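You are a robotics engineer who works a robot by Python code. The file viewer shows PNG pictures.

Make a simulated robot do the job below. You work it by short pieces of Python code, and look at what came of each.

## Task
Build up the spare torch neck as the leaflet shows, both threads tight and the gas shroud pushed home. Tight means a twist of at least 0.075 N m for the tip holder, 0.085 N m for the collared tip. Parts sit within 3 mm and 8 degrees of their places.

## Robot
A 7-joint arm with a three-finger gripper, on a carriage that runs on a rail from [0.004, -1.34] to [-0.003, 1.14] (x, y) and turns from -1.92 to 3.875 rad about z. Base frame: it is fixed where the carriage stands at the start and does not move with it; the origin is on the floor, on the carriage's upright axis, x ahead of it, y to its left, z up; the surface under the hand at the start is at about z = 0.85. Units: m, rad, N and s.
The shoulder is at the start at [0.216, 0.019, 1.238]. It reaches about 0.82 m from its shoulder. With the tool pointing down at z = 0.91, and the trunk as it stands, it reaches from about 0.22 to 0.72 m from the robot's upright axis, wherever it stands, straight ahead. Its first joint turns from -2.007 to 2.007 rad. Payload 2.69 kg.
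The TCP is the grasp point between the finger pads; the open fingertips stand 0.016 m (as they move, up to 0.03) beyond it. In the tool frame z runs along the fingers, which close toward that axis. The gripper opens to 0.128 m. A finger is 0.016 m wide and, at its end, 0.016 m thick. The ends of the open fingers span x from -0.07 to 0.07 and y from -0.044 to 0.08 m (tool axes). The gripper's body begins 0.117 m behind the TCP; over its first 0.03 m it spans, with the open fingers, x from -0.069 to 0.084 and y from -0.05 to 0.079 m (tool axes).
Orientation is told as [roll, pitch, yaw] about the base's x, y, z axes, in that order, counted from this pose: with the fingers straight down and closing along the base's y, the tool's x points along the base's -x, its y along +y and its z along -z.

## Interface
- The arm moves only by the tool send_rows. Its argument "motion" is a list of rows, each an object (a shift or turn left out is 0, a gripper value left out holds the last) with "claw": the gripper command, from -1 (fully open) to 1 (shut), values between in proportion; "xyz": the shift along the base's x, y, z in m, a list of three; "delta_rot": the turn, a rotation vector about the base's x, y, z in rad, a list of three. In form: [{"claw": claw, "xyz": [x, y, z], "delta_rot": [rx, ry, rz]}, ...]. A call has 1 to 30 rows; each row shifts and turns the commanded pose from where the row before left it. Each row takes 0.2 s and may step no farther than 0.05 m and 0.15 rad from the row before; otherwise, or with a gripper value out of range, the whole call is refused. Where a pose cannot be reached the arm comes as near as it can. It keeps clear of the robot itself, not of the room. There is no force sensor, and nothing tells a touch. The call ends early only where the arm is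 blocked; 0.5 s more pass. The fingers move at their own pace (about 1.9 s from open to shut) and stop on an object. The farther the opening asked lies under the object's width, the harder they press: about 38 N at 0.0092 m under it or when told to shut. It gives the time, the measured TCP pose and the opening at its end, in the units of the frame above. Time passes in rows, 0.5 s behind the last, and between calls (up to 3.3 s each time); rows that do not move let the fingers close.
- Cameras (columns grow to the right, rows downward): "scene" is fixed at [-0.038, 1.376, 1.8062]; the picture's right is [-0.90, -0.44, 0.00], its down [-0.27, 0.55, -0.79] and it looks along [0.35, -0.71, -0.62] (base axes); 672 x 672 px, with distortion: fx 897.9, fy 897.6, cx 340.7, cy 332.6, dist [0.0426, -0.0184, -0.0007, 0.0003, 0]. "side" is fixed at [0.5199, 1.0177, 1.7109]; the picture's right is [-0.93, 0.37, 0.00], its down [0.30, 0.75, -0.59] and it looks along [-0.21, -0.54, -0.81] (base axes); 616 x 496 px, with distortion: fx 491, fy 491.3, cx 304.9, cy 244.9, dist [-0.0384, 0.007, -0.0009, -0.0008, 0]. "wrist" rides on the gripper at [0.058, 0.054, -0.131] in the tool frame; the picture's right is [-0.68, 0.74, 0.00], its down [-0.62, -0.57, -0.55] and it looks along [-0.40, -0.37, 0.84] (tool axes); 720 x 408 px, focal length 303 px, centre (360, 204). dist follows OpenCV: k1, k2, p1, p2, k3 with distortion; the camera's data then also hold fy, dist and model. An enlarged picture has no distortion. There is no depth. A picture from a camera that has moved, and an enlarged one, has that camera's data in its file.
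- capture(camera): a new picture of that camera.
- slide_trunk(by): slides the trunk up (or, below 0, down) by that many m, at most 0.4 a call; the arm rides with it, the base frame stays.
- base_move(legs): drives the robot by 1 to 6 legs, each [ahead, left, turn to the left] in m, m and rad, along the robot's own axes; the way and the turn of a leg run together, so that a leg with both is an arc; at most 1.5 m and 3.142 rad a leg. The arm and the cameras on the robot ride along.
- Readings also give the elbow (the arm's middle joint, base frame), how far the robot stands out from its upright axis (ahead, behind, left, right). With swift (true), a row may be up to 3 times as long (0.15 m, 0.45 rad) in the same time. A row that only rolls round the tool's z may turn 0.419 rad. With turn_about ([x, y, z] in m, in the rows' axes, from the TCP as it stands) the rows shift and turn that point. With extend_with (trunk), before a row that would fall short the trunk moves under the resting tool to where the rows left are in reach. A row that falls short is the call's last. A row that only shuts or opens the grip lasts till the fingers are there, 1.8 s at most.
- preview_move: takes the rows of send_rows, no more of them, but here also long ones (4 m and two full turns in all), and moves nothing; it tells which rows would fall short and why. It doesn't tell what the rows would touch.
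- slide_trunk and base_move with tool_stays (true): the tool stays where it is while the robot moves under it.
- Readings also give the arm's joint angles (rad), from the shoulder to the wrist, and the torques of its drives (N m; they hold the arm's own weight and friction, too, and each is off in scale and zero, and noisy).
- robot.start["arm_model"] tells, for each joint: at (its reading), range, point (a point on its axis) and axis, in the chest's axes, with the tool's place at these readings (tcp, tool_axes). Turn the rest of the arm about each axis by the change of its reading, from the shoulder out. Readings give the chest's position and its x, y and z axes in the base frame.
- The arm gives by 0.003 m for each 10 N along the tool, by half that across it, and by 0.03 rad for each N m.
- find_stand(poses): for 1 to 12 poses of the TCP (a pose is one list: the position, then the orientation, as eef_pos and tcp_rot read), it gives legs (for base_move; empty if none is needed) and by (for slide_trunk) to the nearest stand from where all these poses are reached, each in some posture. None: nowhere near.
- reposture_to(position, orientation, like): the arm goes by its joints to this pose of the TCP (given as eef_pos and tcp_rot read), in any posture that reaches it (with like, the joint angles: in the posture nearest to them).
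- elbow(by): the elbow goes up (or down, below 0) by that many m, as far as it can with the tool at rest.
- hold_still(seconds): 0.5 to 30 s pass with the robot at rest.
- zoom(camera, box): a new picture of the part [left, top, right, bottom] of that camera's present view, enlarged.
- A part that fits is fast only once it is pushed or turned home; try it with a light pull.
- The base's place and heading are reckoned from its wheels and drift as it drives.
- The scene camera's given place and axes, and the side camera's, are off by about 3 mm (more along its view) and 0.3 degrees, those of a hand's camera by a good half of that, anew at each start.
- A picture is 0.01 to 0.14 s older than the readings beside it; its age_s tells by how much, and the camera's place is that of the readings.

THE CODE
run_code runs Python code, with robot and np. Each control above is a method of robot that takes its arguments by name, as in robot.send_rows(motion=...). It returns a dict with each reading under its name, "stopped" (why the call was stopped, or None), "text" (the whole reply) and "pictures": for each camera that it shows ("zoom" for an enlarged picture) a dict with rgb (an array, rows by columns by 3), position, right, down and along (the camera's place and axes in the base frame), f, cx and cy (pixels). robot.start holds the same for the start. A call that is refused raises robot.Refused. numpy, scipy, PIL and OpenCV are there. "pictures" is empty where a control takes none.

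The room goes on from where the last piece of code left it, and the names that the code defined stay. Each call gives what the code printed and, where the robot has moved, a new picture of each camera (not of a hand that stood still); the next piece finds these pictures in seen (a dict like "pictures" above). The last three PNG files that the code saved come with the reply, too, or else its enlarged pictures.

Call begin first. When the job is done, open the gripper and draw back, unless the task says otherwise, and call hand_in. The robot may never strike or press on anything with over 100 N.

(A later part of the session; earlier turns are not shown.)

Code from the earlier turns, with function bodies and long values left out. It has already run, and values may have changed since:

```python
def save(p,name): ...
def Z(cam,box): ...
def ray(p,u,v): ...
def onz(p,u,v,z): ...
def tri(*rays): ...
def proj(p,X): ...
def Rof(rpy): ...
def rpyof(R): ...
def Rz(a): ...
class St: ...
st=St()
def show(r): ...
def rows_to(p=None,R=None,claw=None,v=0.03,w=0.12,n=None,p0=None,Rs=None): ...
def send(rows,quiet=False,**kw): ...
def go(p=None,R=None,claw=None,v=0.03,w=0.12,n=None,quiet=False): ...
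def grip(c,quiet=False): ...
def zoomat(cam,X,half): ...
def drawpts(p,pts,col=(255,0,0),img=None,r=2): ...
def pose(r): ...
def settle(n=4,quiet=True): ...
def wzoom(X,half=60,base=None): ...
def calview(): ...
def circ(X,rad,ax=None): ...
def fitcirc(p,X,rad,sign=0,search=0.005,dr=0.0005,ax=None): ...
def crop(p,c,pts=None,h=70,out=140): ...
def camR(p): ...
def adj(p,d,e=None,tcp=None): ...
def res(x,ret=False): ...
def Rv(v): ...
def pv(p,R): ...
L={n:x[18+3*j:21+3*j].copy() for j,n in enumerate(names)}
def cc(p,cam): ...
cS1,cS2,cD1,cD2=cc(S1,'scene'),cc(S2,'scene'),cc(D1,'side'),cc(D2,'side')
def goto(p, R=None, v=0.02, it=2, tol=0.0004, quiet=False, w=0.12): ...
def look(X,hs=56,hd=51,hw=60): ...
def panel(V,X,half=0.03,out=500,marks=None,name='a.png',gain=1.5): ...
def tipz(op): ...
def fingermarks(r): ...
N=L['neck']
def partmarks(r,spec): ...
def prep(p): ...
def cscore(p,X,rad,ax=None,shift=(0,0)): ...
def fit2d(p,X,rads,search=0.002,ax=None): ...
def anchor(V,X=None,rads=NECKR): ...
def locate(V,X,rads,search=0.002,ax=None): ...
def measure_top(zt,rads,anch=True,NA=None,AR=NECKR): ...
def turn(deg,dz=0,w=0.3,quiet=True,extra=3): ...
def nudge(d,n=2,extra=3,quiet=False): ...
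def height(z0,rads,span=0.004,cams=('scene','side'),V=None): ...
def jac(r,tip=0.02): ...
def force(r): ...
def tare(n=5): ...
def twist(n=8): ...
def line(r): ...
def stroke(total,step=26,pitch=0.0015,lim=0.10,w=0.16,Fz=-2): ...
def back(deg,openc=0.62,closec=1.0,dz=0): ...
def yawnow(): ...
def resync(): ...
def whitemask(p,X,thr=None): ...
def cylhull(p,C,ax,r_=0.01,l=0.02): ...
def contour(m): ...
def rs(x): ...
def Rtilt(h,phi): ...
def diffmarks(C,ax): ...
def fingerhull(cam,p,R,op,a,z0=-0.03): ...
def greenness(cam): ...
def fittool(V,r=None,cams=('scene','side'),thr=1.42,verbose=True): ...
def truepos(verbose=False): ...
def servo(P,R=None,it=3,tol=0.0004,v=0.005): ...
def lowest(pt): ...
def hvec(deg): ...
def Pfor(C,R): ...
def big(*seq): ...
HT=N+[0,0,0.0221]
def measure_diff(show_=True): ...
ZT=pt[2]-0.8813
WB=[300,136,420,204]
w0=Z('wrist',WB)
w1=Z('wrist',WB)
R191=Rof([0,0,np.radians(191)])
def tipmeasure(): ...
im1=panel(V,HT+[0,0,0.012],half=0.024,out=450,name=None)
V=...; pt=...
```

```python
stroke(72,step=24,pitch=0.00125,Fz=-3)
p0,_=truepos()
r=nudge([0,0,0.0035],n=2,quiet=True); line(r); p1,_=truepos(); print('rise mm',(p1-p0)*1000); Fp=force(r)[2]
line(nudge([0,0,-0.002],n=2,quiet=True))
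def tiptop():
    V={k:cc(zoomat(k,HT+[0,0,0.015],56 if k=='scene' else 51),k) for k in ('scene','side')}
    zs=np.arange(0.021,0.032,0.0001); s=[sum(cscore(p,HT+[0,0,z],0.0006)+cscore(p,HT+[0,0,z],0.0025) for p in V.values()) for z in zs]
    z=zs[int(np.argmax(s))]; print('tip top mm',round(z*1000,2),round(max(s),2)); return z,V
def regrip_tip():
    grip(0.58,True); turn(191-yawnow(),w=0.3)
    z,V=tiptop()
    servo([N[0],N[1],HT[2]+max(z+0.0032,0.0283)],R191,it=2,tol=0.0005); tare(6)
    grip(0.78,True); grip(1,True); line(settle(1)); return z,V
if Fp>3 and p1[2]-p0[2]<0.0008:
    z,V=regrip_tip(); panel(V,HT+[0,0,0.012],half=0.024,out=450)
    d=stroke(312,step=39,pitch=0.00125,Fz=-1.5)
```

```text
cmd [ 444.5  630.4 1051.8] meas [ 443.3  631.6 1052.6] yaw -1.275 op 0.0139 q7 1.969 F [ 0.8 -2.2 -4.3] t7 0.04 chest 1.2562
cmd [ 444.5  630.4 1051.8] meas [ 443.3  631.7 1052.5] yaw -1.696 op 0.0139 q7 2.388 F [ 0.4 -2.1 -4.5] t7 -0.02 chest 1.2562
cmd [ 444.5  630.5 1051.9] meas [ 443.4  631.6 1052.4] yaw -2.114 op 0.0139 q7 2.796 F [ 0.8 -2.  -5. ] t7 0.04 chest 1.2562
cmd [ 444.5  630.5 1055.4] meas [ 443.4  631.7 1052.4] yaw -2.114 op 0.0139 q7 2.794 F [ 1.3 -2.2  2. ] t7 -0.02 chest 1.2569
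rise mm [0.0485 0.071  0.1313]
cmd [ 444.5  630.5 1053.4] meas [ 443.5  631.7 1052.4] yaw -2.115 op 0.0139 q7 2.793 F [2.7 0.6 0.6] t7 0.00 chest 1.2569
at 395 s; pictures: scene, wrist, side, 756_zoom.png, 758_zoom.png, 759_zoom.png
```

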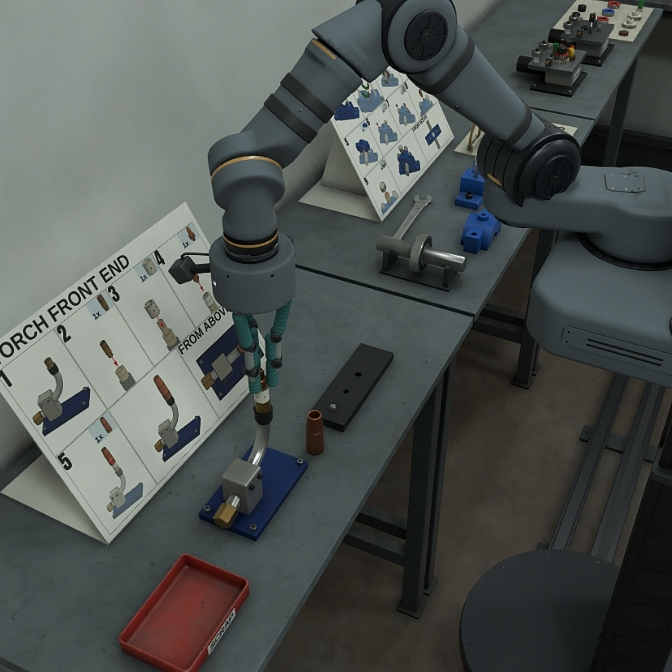

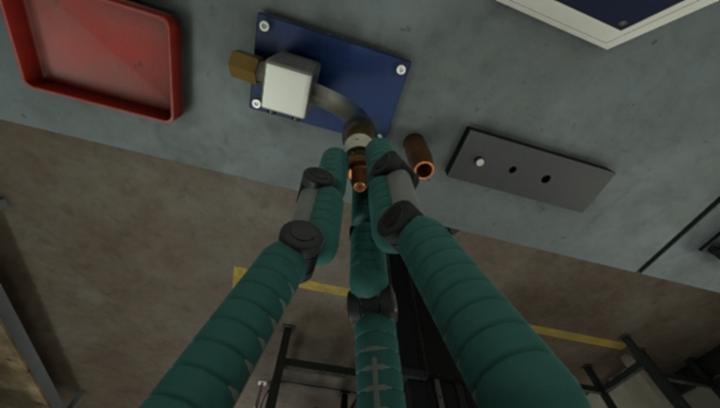

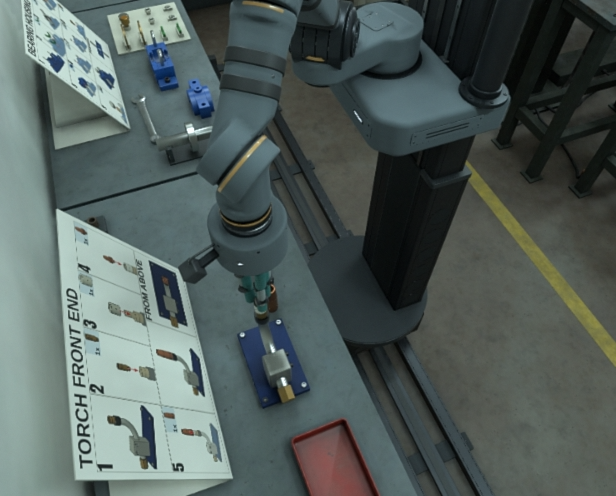

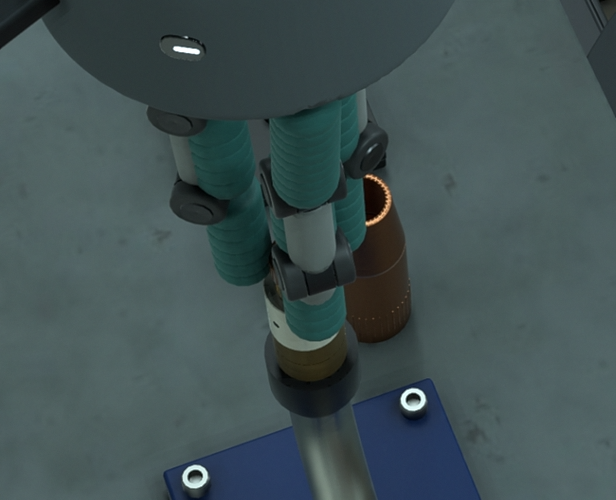

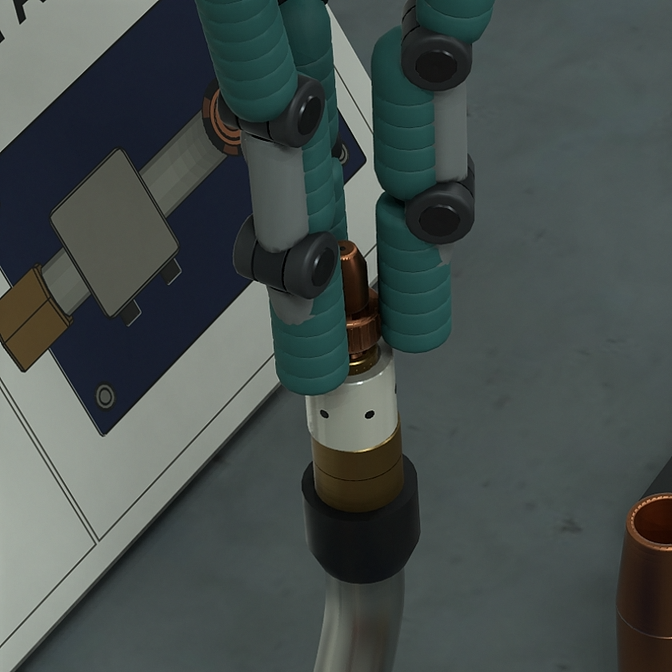

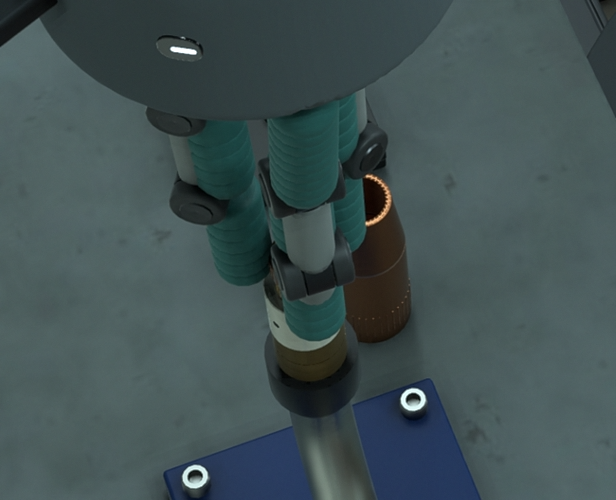

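```python
r=nudge([0,0,0.0038],n=2,quiet=True); line(r); p1,_=truepos(); print('rise mm',(p1-p0)*1000); Fp=force(r)[2]
line(nudge([0,0,-0.0036],n=2,quiet=True))
if Fp>3 and p1[2]-p0[2]<0.0008:
    for k in range(2):
        z,V=regrip_tip()
        d=stroke(312,step=39,pitch=0.00125,Fz=-1.5)
        if d<312: break
    z,V=tiptop(); panel(V,HT+[0,0,0.012],half=0.024,out=450)
```

```text
cmd [ 444.5  630.5 1057.2] meas [ 443.5  631.7 1052.5] yaw -2.115 op 0.0139 q7 2.793 F [ 2.3 -1.1  7.6] t7 -0.02 chest 1.2569
rise mm [0.1177 0.0694 0.1444]
cmd [ 444.5  630.5 1053.6] meas [ 443.5  631.7 1052.5] yaw -2.115 op 0.0139 q7 2.789 F [ 3.5 -0.6  1.7] t7 -0.04 chest 1.2569
tip top mm 28.4 2.3
 err [-0.28 -0.1  -1.12] [0.005 0.003 0.057]
 err [-0.4   0.07 -0.14] [-0.005 -0.002  0.022]
tau0 [  0.4583  -0.315  -13.01    -4.8833  -0.095    0.045   -0.1667]
cmd [ 444.3  630.4 1052.7] meas [ 443.2  632.1 1052.8] yaw -2.973 op 0.0149 q7 -2.604 F [ 0.2 -0.2  0.5] t7 -0.02 chest 1.2516
cmd [ 444.3  630.4 1052.4] meas [ 443.2  632.  1052.7] yaw 2.629 op 0.0149 q7 -1.923 F [ 0.9 -2.2  0.7] t7 0.04 chest 1.2516
cmd [ 444.2  630.5 1052. ] meas [ 443.1  632.1 1052.6] yaw 1.949 op 0.0149 q7 -1.23 F [ 1.4 -1.5 -2.1] t7 0.04 chest 1.2541
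cmd [ 444.2  630.5 1051.9] meas [ 442.6  631.4 1052.7] yaw 1.267 op 0.0149 q7 -0.555 F [ 0.8 -2.3 -2.7] t7 0.05 chest 1.254
cmd [ 444.2  630.6 1051.9] meas [ 442.6  631.6 1052.6] yaw 0.590 op 0.0149 q7 0.12 F [ 0.7 -0.1 -1.3] t7 0.03 chest 1.2541
cmd [ 444.2  630.6 1051.8] meas [ 442.6  631.5 1052.4] yaw -0.096 op 0.0149 q7 0.798 F [ 0.3 -1.1 -0.5] t7 0.03 chest 1.2541
cmd [ 444.1  630.7 1051.5] meas [ 442.6  631.4 1052.3] yaw -0.772 op 0.0149 q7 1.463 F [ 0.9 -2.2 -1.1] t7 0.04 chest 1.2541
cmd [ 444.1  630.7 1051.4] meas [ 442.6  631.4 1052.2] yaw -1.452 op 0.0149 q7 2.143 F [ 0.9 -3.1 -0.3] t7 0.06 chest 1.2549
cmd [ 444.1  630.8 1051.1] meas [ 442.7  631.1 1051.5] yaw -2.132 op 0.0149 q7 2.815 F [ 0.4  0.1 -0.7] t7 0.04 chest 1.2549
tip top mm 27.3 2.36
 err [-0.72  0.48  0.02] [-0.003 -0.004  0.052]
 err [-0.18 -0.41 -0.05] [0.003 0.004 0.018]
tau0 [  0.4567  -0.29   -13.1133  -4.8517  -0.1      0.0583  -0.1633]
cmd [ 443.5  631.2 1051.1] meas [ 443.2  631.1 1052.4] yaw -2.968 op 0.0148 q7 -2.601 F [0.2 0.2 0.3] t7 0.00 chest 1.2549
cmd [ 443.5  631.2 1050.8] meas [ 443.2  631.  1052.2] yaw 2.634 op 0.0148 q7 -1.922 F [-0.2  0.1 -0.7] t7 0.04 chest 1.2549
cmd [ 443.5  631.2 1050.6] meas [ 443.   631.3 1049.7] yaw 1.953 op 0.0148 q7 -1.244 F [ 0.   0.3 -0.3] t7 0.01 chest 1.2533
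cmd [ 443.5  631.2 1050.3] meas [ 443.   631.2 1049.5] yaw 1.272 op 0.0148 q7 -0.564 F [-0.6  0.2 -2.8] t7 0.04 chest 1.2533
cmd [ 443.5  631.2 1050.3] meas [ 442.9  631.2 1049.4] yaw 0.591 op 0.0148 q7 0.117 F [-2.3 -1.1 -1. ] t7 0.02 chest 1.2533
cmd [ 443.6  631.2 1050.1] meas [ 443.   631.3 1049.3] yaw -0.090 op 0.0148 q7 0.782 F [-0.4  0.5 -1.6] t7 0.02 chest 1.2533
cmd [ 443.6  631.2 1050. ] meas [ 443.   631.2 1049.2] yaw -0.773 op 0.0148 q7 1.466 F [-0.1  0.8 -1. ] t7 0.04 chest 1.2559
cmd [ 443.6  631.2 1049.8] meas [ 443.2  630.9 1051.4] yaw -1.456 op 0.0148 q7 2.15 F [-1.2  1.8 -1.2] t7 0.02 chest 1.2547
cmd [ 443.7  631.1 1049.7] meas [ 443.2  630.9 1051.3] yaw -2.132 op 0.0148 q7 2.82 F [-0.4  0.3 -1. ] t7 0.03 chest 1.2547
tip top mm 26.3 1.39
at 441 s; pictures: scene, wrist, side, a.png
```

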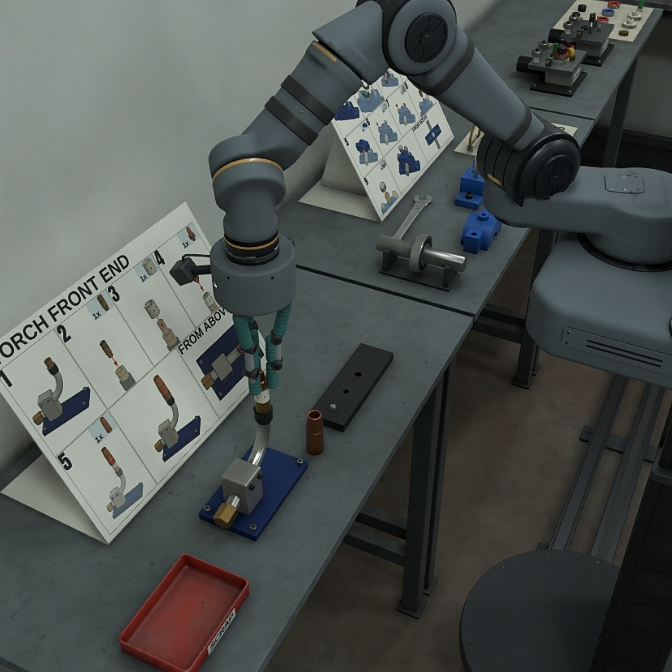

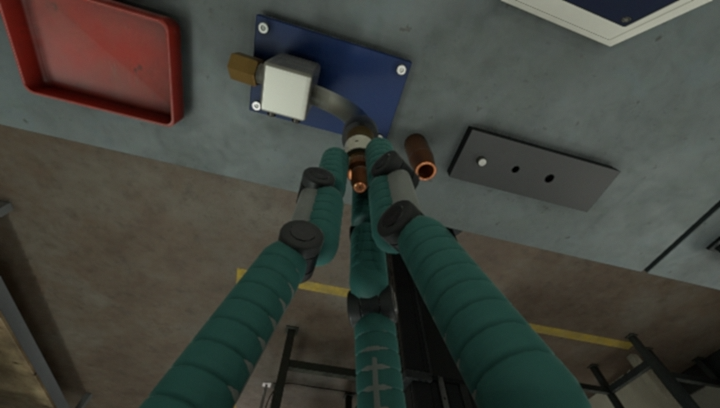

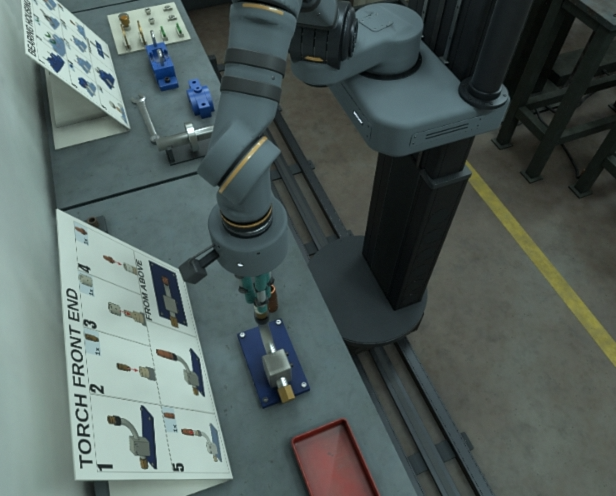

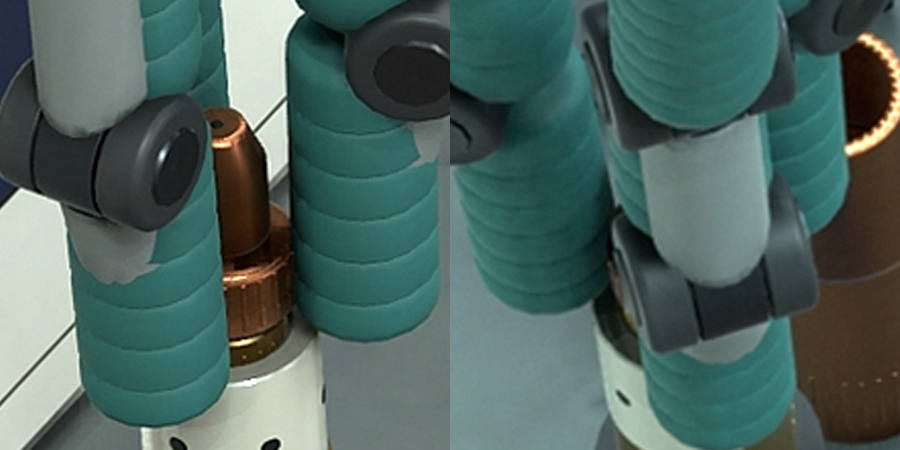

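```python
for k in range(4):
    z,V=regrip_tip()
    d=stroke(312,step=39,pitch=0.00125,Fz=-1.0,lim=0.11)
    if d<312 or force(st.r)[2]<-8: break
z,V=tiptop(); panel(V,HT+[0,0,0.012],half=0.024,out=450); pt,_=truepos(); print((pt-HT)*1000)
```

```text
tip top mm 26.2 2.32
 err [ 0.45 -0.08  0.15] [-0.003 -0.002  0.046]
tau0 [  0.4267  -0.2833 -13.0767  -4.8417  -0.095    0.0583  -0.165 ]
cmd [ 443.7  631.1 1049.7] meas [ 443.2  630.9 1051.3] yaw -2.998 op 0.0145 q7 -2.574 F [-0.2  0.1  0.2] t7 0.02 chest 1.2547
cmd [ 443.7  631.1 1049.4] meas [ 443.1  630.9 1051.2] yaw 2.610 op 0.0145 q7 -1.895 F [-0.4 -0.2 -1.8] t7 0.06 chest 1.254
cmd [ 443.7  631.1 1049.4] meas [ 443.1  631.  1051. ] yaw 1.926 op 0.0145 q7 -1.211 F [-0.4  0.1 -2.8] t7 0.05 chest 1.254
cmd [ 443.7  631.1 1049.4] meas [ 443.2  631.1 1050.9] yaw 1.243 op 0.0145 q7 -0.534 F [-0.  -0.1 -0.9] t7 0.02 chest 1.2539
cmd [ 443.7  631.1 1049.3] meas [ 443.7  632.3 1050.6] yaw 0.564 op 0.0145 q7 0.143 F [-2.1 -0.6 -0.8] t7 0.04 chest 1.2531
cmd [ 443.8  631.1 1049.1] meas [ 443.9  632.2 1050.4] yaw -0.116 op 0.0145 q7 0.824 F [-0.  -0.4 -0.4] t7 0.02 chest 1.2566
cmd [ 443.8  631.1 1048.9] meas [ 443.9  632.1 1050.3] yaw -0.792 op 0.0145 q7 1.497 F [ 0.3 -0.1 -0.5] t7 0.04 chest 1.2566
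cmd [ 443.7  631.1 1048.7] meas [ 443.9  632.  1050.2] yaw -1.473 op 0.0145 q7 2.171 F [-0.1 -0.2 -0.4] t7 0.02 chest 1.2567
cmd [ 443.7  631.2 1048.5] meas [ 443.7  631.1 1050.4] yaw -2.156 op 0.0145 q7 2.847 F [-0.1 -0.2 -1.2] t7 0.02 chest 1.2566
tip top mm 25.1 2.36
 err [ 0.05 -0.4  -0.19] [-0.003 -0.001  0.043]
tau0 [  0.445   -0.3    -13.2683  -4.845   -0.0983   0.0533  -0.1667]
cmd [ 443.7  631.2 1048.5] meas [ 443.8  631.3 1049.9] yaw -2.994 op 0.0147 q7 -2.571 F [-1.1  2.3  0.3] t7 0.02 chest 1.2579
cmd [ 443.8  631.1 1048.3] meas [ 443.8  631.3 1049.8] yaw 2.607 op 0.0147 q7 -1.89 F [-0.5  0.2  0.1] t7 0.05 chest 1.2579
cmd [ 443.8  631.1 1048. ] meas [ 443.7  631.3 1049.7] yaw 1.931 op 0.0147 q7 -1.211 F [-0.1  0.5  0.3] t7 0.04 chest 1.2579
cmd [ 443.8  631.1 1047.8] meas [ 442.6  631.9 1048.7] yaw 1.251 op 0.0147 q7 -0.534 F [-0.   0.2 -0.8] t7 0.02 chest 1.2543
cmd [ 443.8  631.1 1047.6] meas [ 442.7  631.9 1048.6] yaw 0.568 op 0.0147 q7 0.133 F [ 1.  -1.5 -0.8] t7 -0.03 chest 1.2543
cmd [ 443.8  631.1 1047.4] meas [ 442.8  631.8 1048.5] yaw -0.113 op 0.0143 q7 0.808 F [-0.2 -0.1 -0.9] t7 0.16 chest 1.2543
torque rise after 195
tip top mm 24.6 1.32
[ 0.1994  0.0636 27.8968]
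at 478 s; pictures: scene, wrist, side, a.png
```

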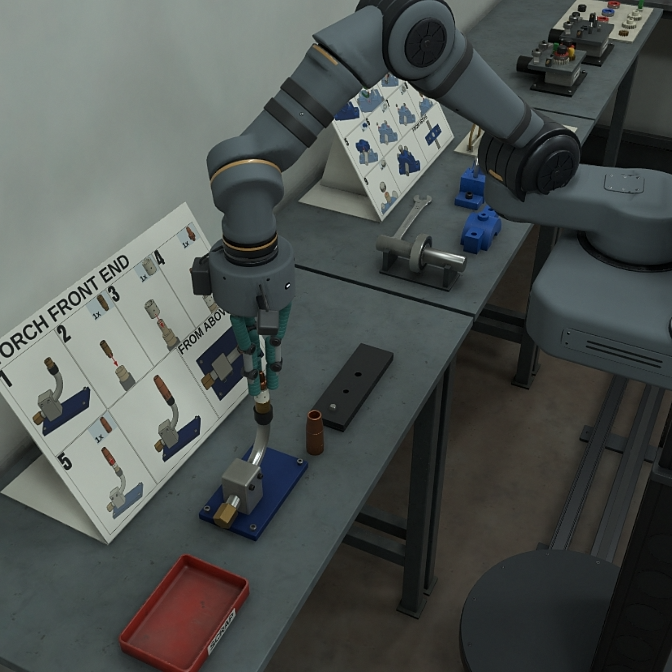

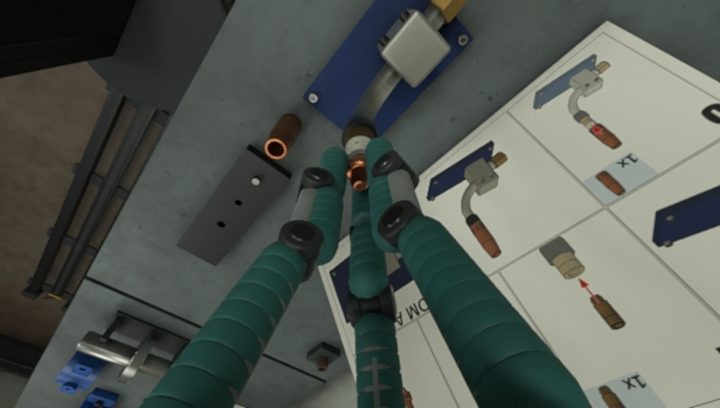

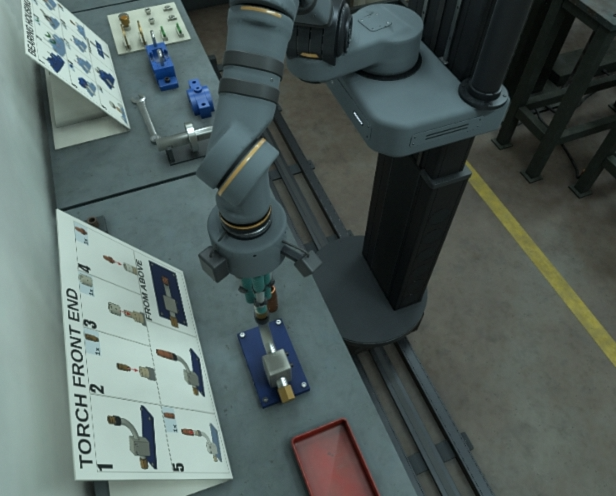

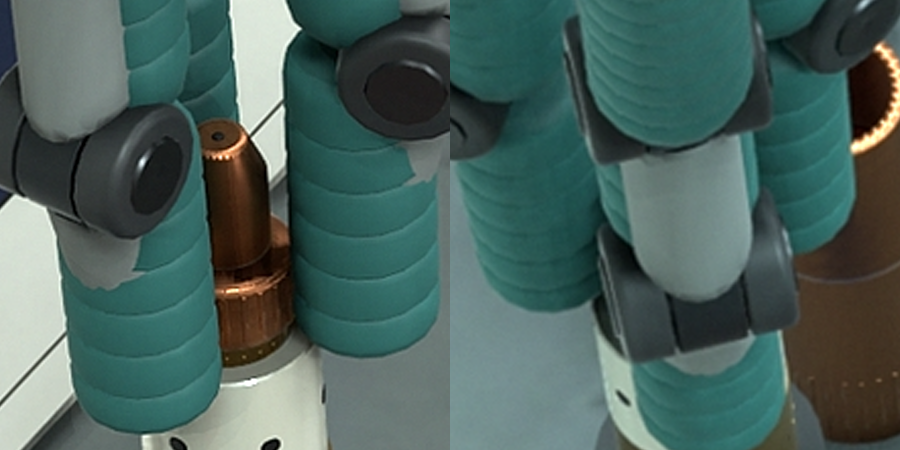

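```python
def fine(n,deg=5):
    ts=[]
    for i in range(n):
        F=force(st.r); d=np.clip(-(F-[0,0,-0.5])*np.array([0.00002,0.00002,0.00006]),-0.0005,0.0005)
        r=send([{'claw':1,'xyz':d.tolist(),'delta_rot':[0,0,-np.radians(deg)]}],True); st.Rt=Rz(-np.radians(deg))@st.Rt
        ts.append((r['joint torques'][6]-st.tau0[6],r['opening']*1000))
    print(np.round(np.array(ts).T,2)); line(r)
fine(14)
grip(0.55,True); turn(191-yawnow(),w=0.3); z,V=tiptop()
servo([N[0],N[1],HT[2]+0.0277],None,it=2,tol=0.0005); tare(8)
REF=look(HT+[0,0,0.010])
grip(0.78,True); grip(1,True); line(settle(1))
fine(14)
grip(0.55,True); turn(70,w=0.3); z,V=tiptop()
NEW=look(HT+[0,0,0.010])
save(np.vstack([panel(W,HT+[0,0,0.008],half=0.018,out=500,name=None) for W in (REF,NEW)]),'a.png')
```

```text
[[ 0.21  0.19  0.15  0.13  0.16  0.22  0.19  0.18  0.07  0.12  0.08  0.02  0.17  0.14]
 [14.3  14.3  14.3  14.6  14.6  14.6  14.5  14.5  14.5  14.5  14.9  14.9  14.9  14.4 ]]
cmd [ 444.1  631.  1047.9] meas [ 442.7  632.  1048.4] yaw -1.329 op 0.0144 q7 2.037 F [-0.8  1.7 -1.2] t7 0.14 chest 1.2576
tip top mm 24.4 2.33
 err [ 0.45 -0.42 -0.89] [0. 0. 0.]
 err [ 0.68 -0.21  0.08] [0. 0. 0.]
 err [-0.73  0.31  0.04] [0. 0. 0.]
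tau0 [  0.4625  -0.2812 -13.2     -4.8275  -0.0987   0.0512  -0.1687]
cmd [ 445.   630.5 1047.2] meas [ 442.9  631.7 1049.5] yaw -2.974 op 0.0142 q7 -2.59 F [ 0.2 -0.3  0.4] t7 0.02 chest 1.2576
[[ 0.16  0.13  0.15  0.22  0.19  0.12  0.15  0.19  0.24  0.18  0.28  0.24  0.08  0.13]
 [14.5  14.2  14.2  14.7  14.7  14.7  14.3  14.7  14.7  14.4  14.4  14.4  14.4  15.  ]]
cmd [ 444.5  631.  1046.9] meas [ 442.9  631.8 1049.4] yaw 2.089 op 0.015 q7 -1.379 F [ 1.3 -2.4  0.1] t7 0.13 chest 1.2561
tip top mm 24.4 2.37
at 507 s; pictures: scene, wrist, side, a.png
```

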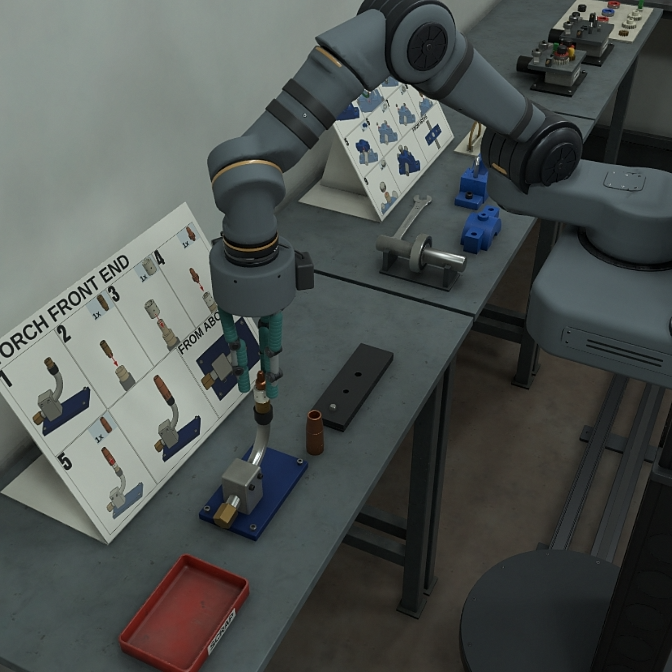

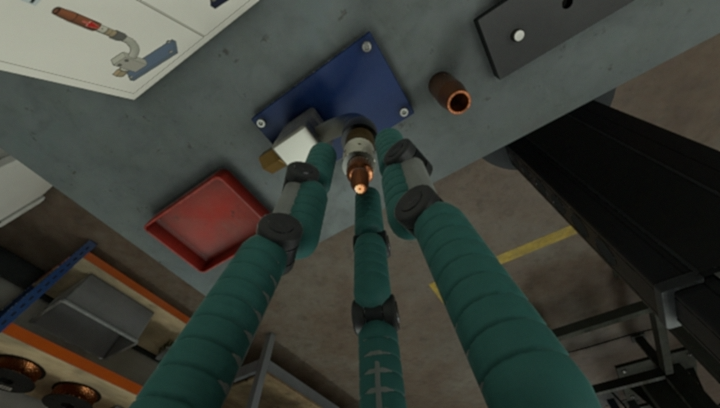

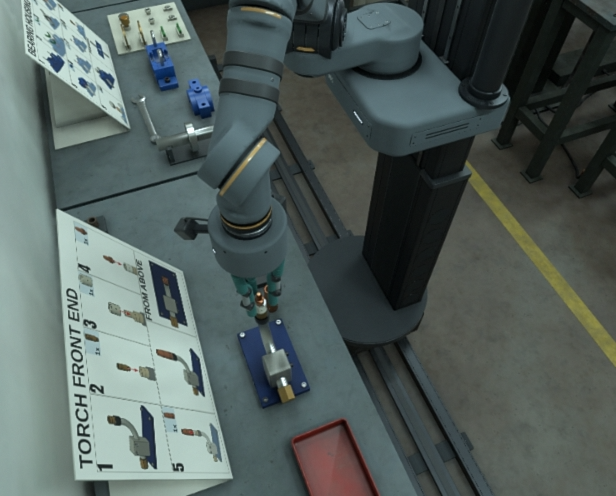

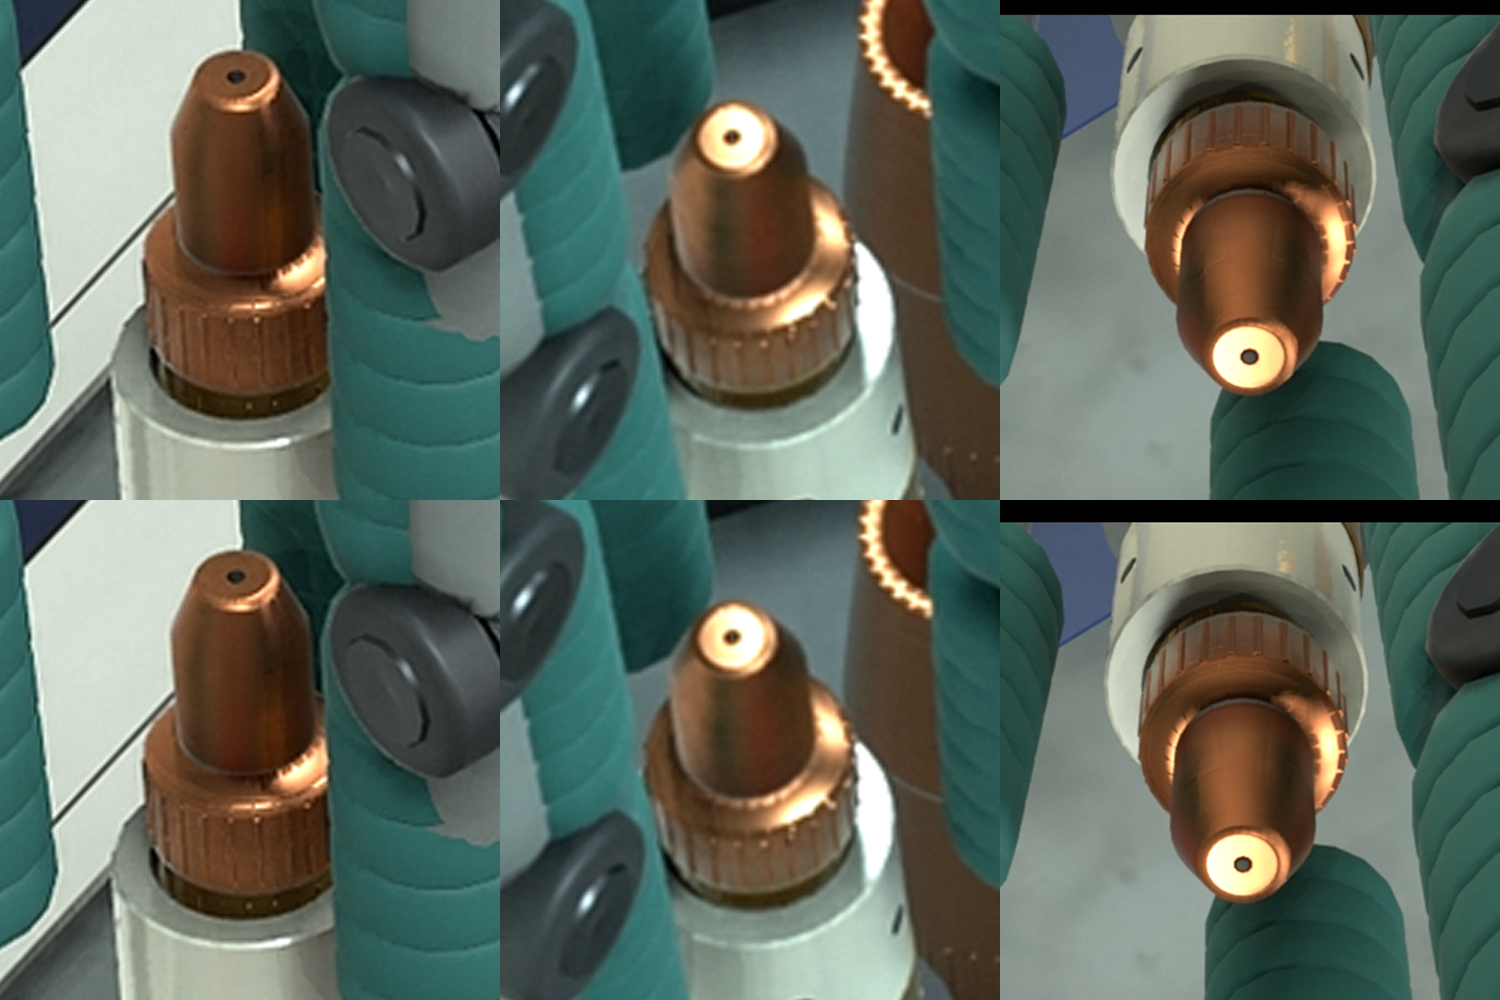

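```python
resync()
go(st.p+[0,0,0.055],v=0.012,quiet=True)
SH=L['shroud']
grip(0.40,True)
goto([SH[0],SH[1],1.10],R191,it=0,quiet=True)
goto([SH[0],SH[1],0.99],it=0)
pt,V=servo([SH[0],SH[1],0.96],R191,it=2,v=0.01,tol=0.0006)
rr=dict(st.r); rr['eef_pos']=pt
V=look(SH); panel(V,SH,half=0.035,out=500,marks=np.vstack([fingermarks(rr),circ(SH,0.0097)[::3]]));
panel({'s':cS1,'d':cD1},SH-[0,0,0.035],half=0.04,out=600,name='b.png',marks=np.vstack([circ(SH,0.0097)[::3],circ(SH-[0,0,0.028],0.0128)[::3],circ(SH-[0,0,0.0695],0.0128)[::3]]));
```

```text
t 513.3 pos [0.405  0.5572 0.9901] rot [-0.002  0.002 -2.947] open 0.0385 stop None
   q [ 0.117 -1.133  0.679  1.922 -0.159  0.625 -2.484] tau [  0.78  -0.39 -11.96  -3.27  -0.07   0.01  -0.15]
 err [  1.55  -1.72 -31.22] [-0.002  0.002 -0.003]
 err [ 0.16 -0.39  0.52] [-0.002  0.002 -0.003]
at 515 s; pictures: scene, wrist, side, a.png, b.png
```

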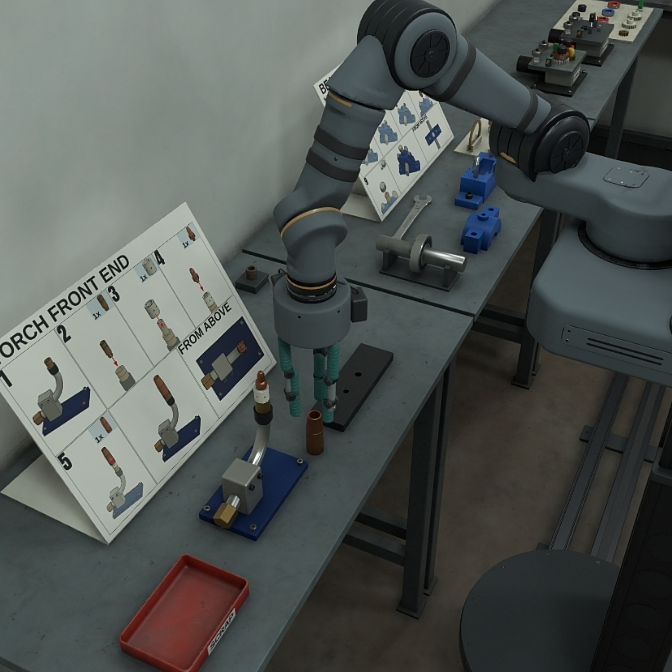

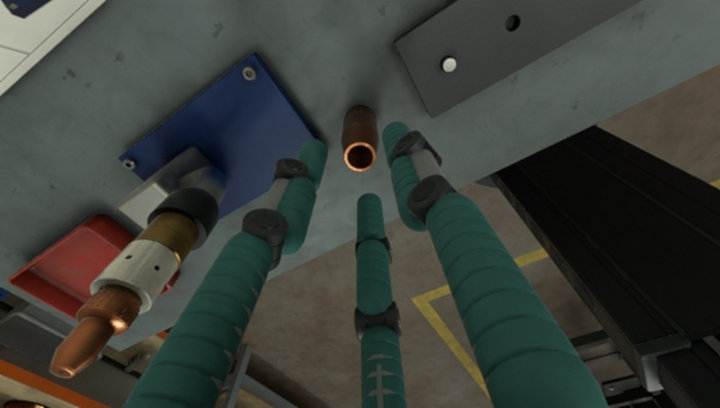

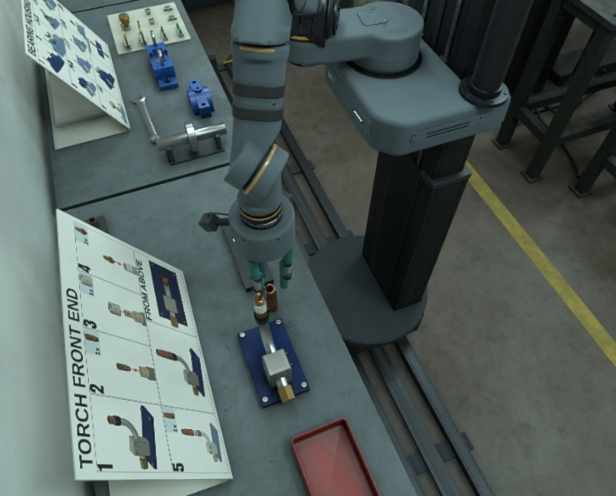

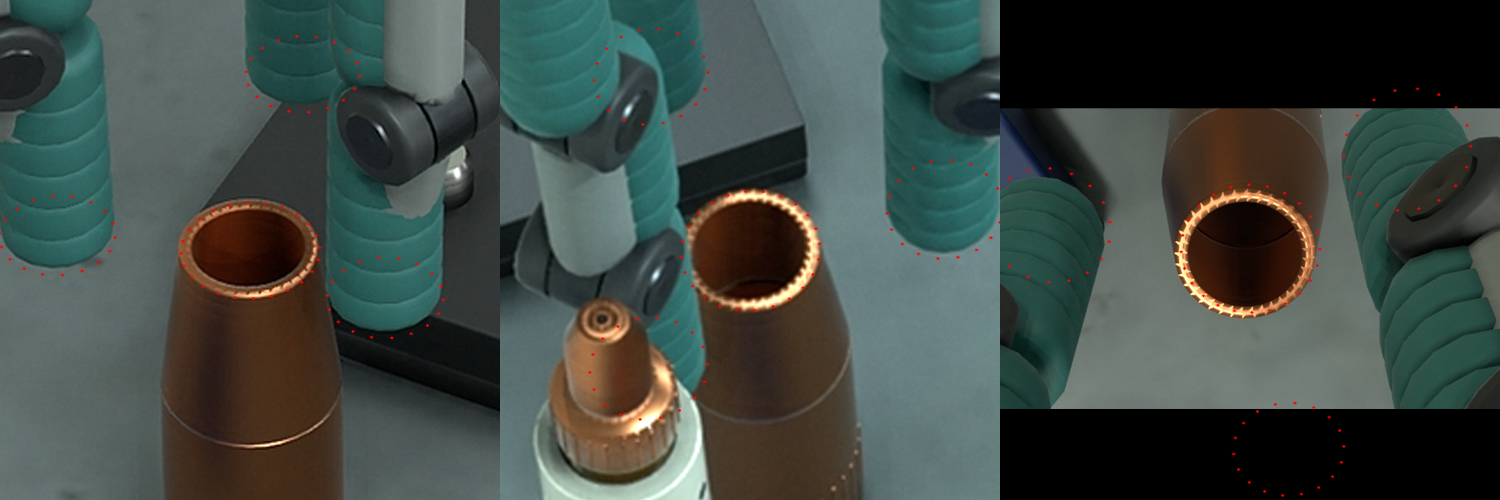

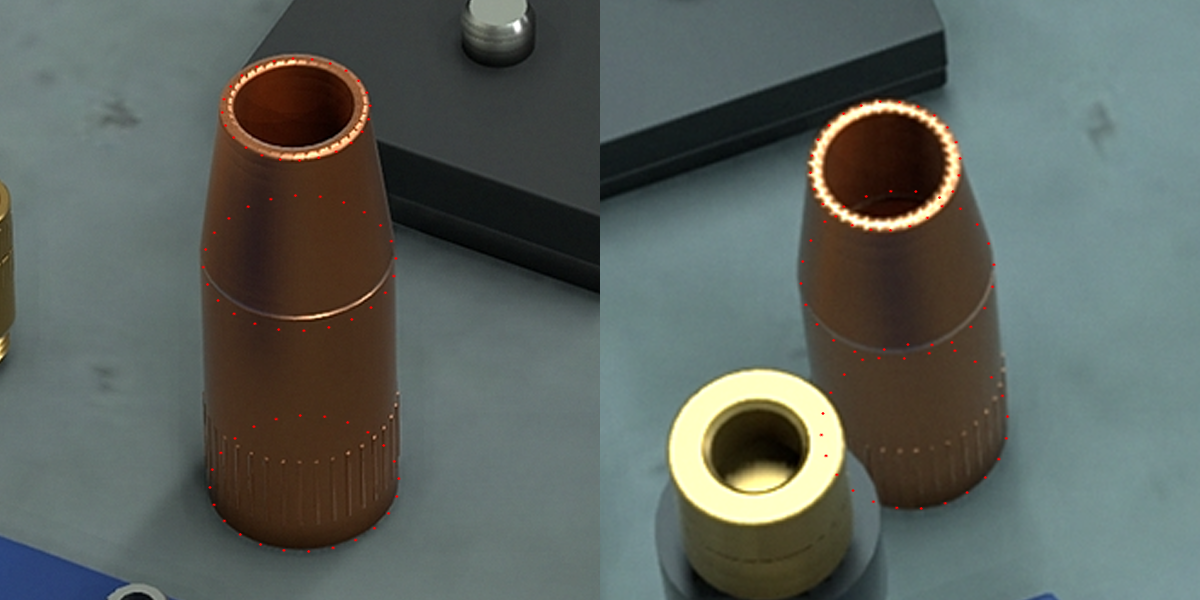

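```python
go(st.p-[0,0,0.035],v=0.008,quiet=True); settle(2)
pt,V=servo([SH[0],SH[1],0.899],R191,it=3,tol=0.0006)
for c in (0.55,0.62,0.70,1.0): r=grip(c,True); print(c,r['opening'])
settle(1); pt,V=truepos(True); ZS=pt[2]-SH[2]; print('shroud top in tool z',ZS)
WB=[280,140,440,231]; w0=Z('wrist',WB)
resync()
go(st.p+[0,0,0.02],v=0.005,quiet=True); go([SH[0],SH[1],1.118],v=0.02)
w1=Z('wrist',WB); save(np.hstack([w0['rgb'],w1['rgb']]),'a.png')
```

```text
err [  0.24  -0.07 -26.09] [-0.002  0.002 -0.003]
 err [ 0.53  0.67 -0.01] [-0.002  0.002 -0.003]
 err [-0.25  0.11 -0.23] [-0.002  0.002 -0.003]
0.55 0.0284
0.62 0.0257
0.7 0.0257
1.0 0.0255
true-reading mm [-0.2146  1.1193  0.2239] med res 0.35 true [0.4065 0.5553 0.8989]
shroud top in tool z -0.020980007365180353
t 526.3 pos [0.4058 0.5571 1.1158] rot [-0.002  0.    -2.949] open 0.0255 stop None
   q [ 0.033 -1.03   0.387  1.836 -0.288  1.072 -2.63 ] tau [  0.05  -0.14 -10.48  -5.41  -0.13  -0.03  -0.12]
at 526 s; pictures: scene, wrist, side, a.png
```

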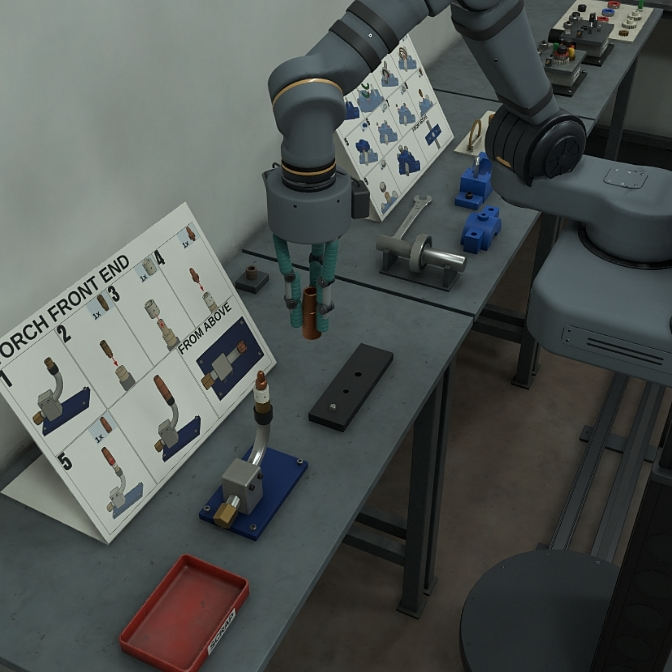

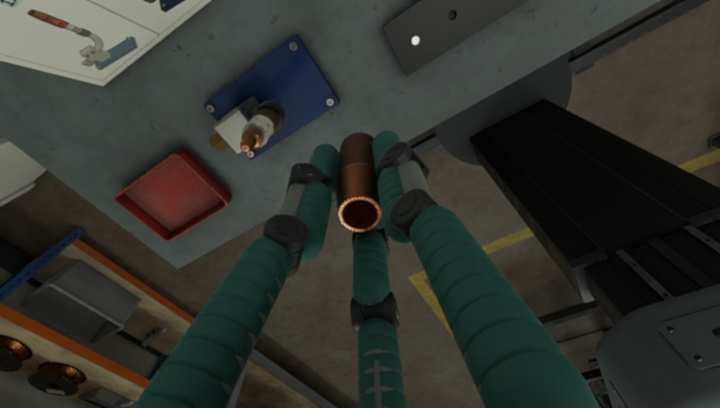

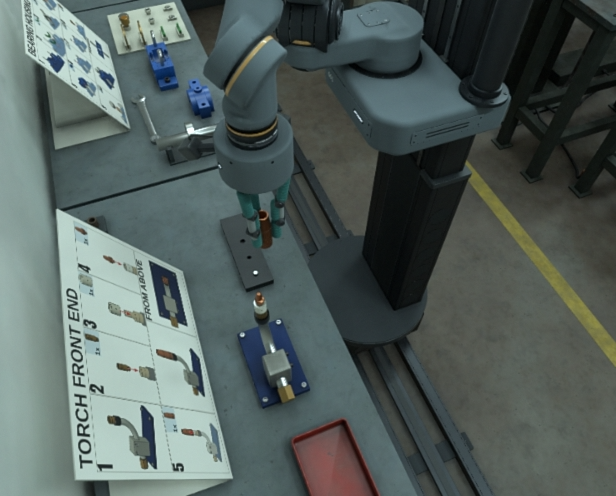

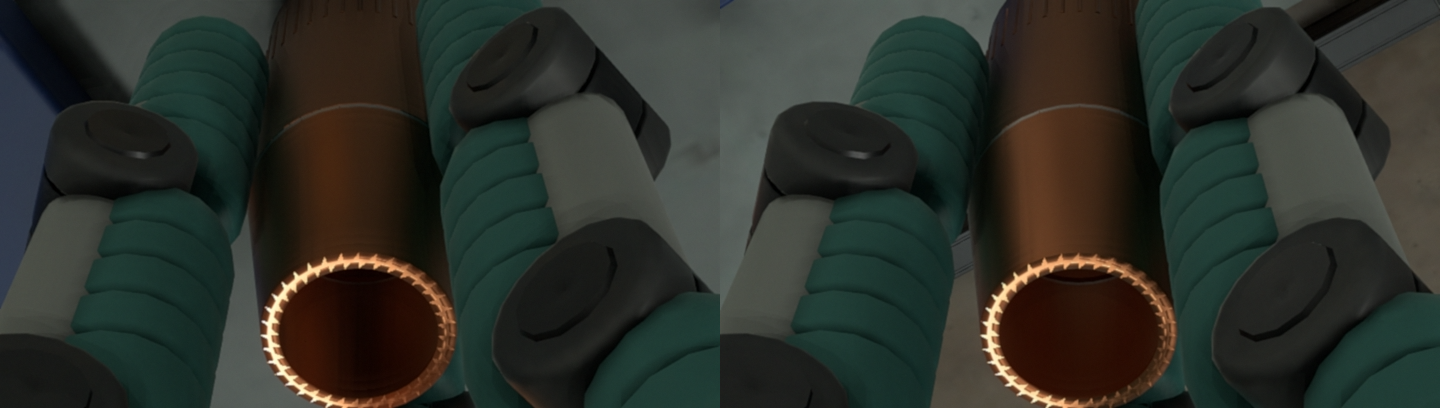

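```python
PRE={k:cc(zoomat(k,N+[0,0,0.012],56 if k=='scene' else 51),k) for k in ('scene','side')}
panel(PRE,N+[0,0,0.008],half=0.045,out=700,name='b.png',gain=1.8,marks=np.vstack([circ(N-[0,0,0.016],0.0128)[::3],circ(N,0.01)[::3],circ(N+[0,0,0.02],0.0098)[::3]]))
goto([N[0],N[1],1.117],R191,it=0,quiet=True)
pt,V=servo([N[0],N[1],1.102],R191,it=2,tol=0.0006)
pt,V=servo([N[0],N[1],1.073],R191,it=4,tol=0.00035)
def shroudmeasure(name='a.png'):
    pt,V=truepos(); X=pt-[0,0,ZS]
    V={k:cc(zoomat(k,X-[0,0,0.04],56 if k=='scene' else 51),k) for k in ('scene','side')}
    Y=locate(V,X,[(0.0096,0),(0.0079,0)],0.002); print('shroud top vs neck top',(Y-N)*1000,' tool',(pt-N)*1000)
    panel(V,X-[0,0,0.045],half=0.05,out=750,gain=1.7,name=name,marks=np.vstack([circ(Y,0.0097)[::3],circ(Y-[0,0,0.0695],0.0128)[::3]]))
    return Y
Y=shroudmeasure()
```

```text
err [ -0.81  -2.48 -14.43] [ 0.001 -0.002  0.   ]
 err [-0.62  0.66 -0.82] [ 0.001 -0.002  0.   ]
 err [ 0.46 -0.01  0.13] [ 0.001 -0.002  0.   ]
 err [  0.45  -0.01 -28.87] [ 0.001 -0.002  0.   ]
 err [-0.01 -1.28 -0.97] [ 0.001 -0.002  0.   ]
 err [0.28 0.08 0.5 ] [ 0.001 -0.002  0.   ]
 err [0.28 0.07 0.48] [ 0.001 -0.002  0.   ]
 err [ 0.18  0.03 -0.06] [ 0.001 -0.002  0.   ]
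scene shift mm [-0.4128 -0.1565] 0.89
side shift mm [0.1883 0.1477] 1.29
at [0.4428 0.6332 1.0948] [0.023 0.023]
shroud top vs neck top [-0.2009  0.697  94.8381]  tool [-0.1818 -0.0379 73.0981]
at 535 s; pictures: scene, wrist, side, b.png, a.png
```

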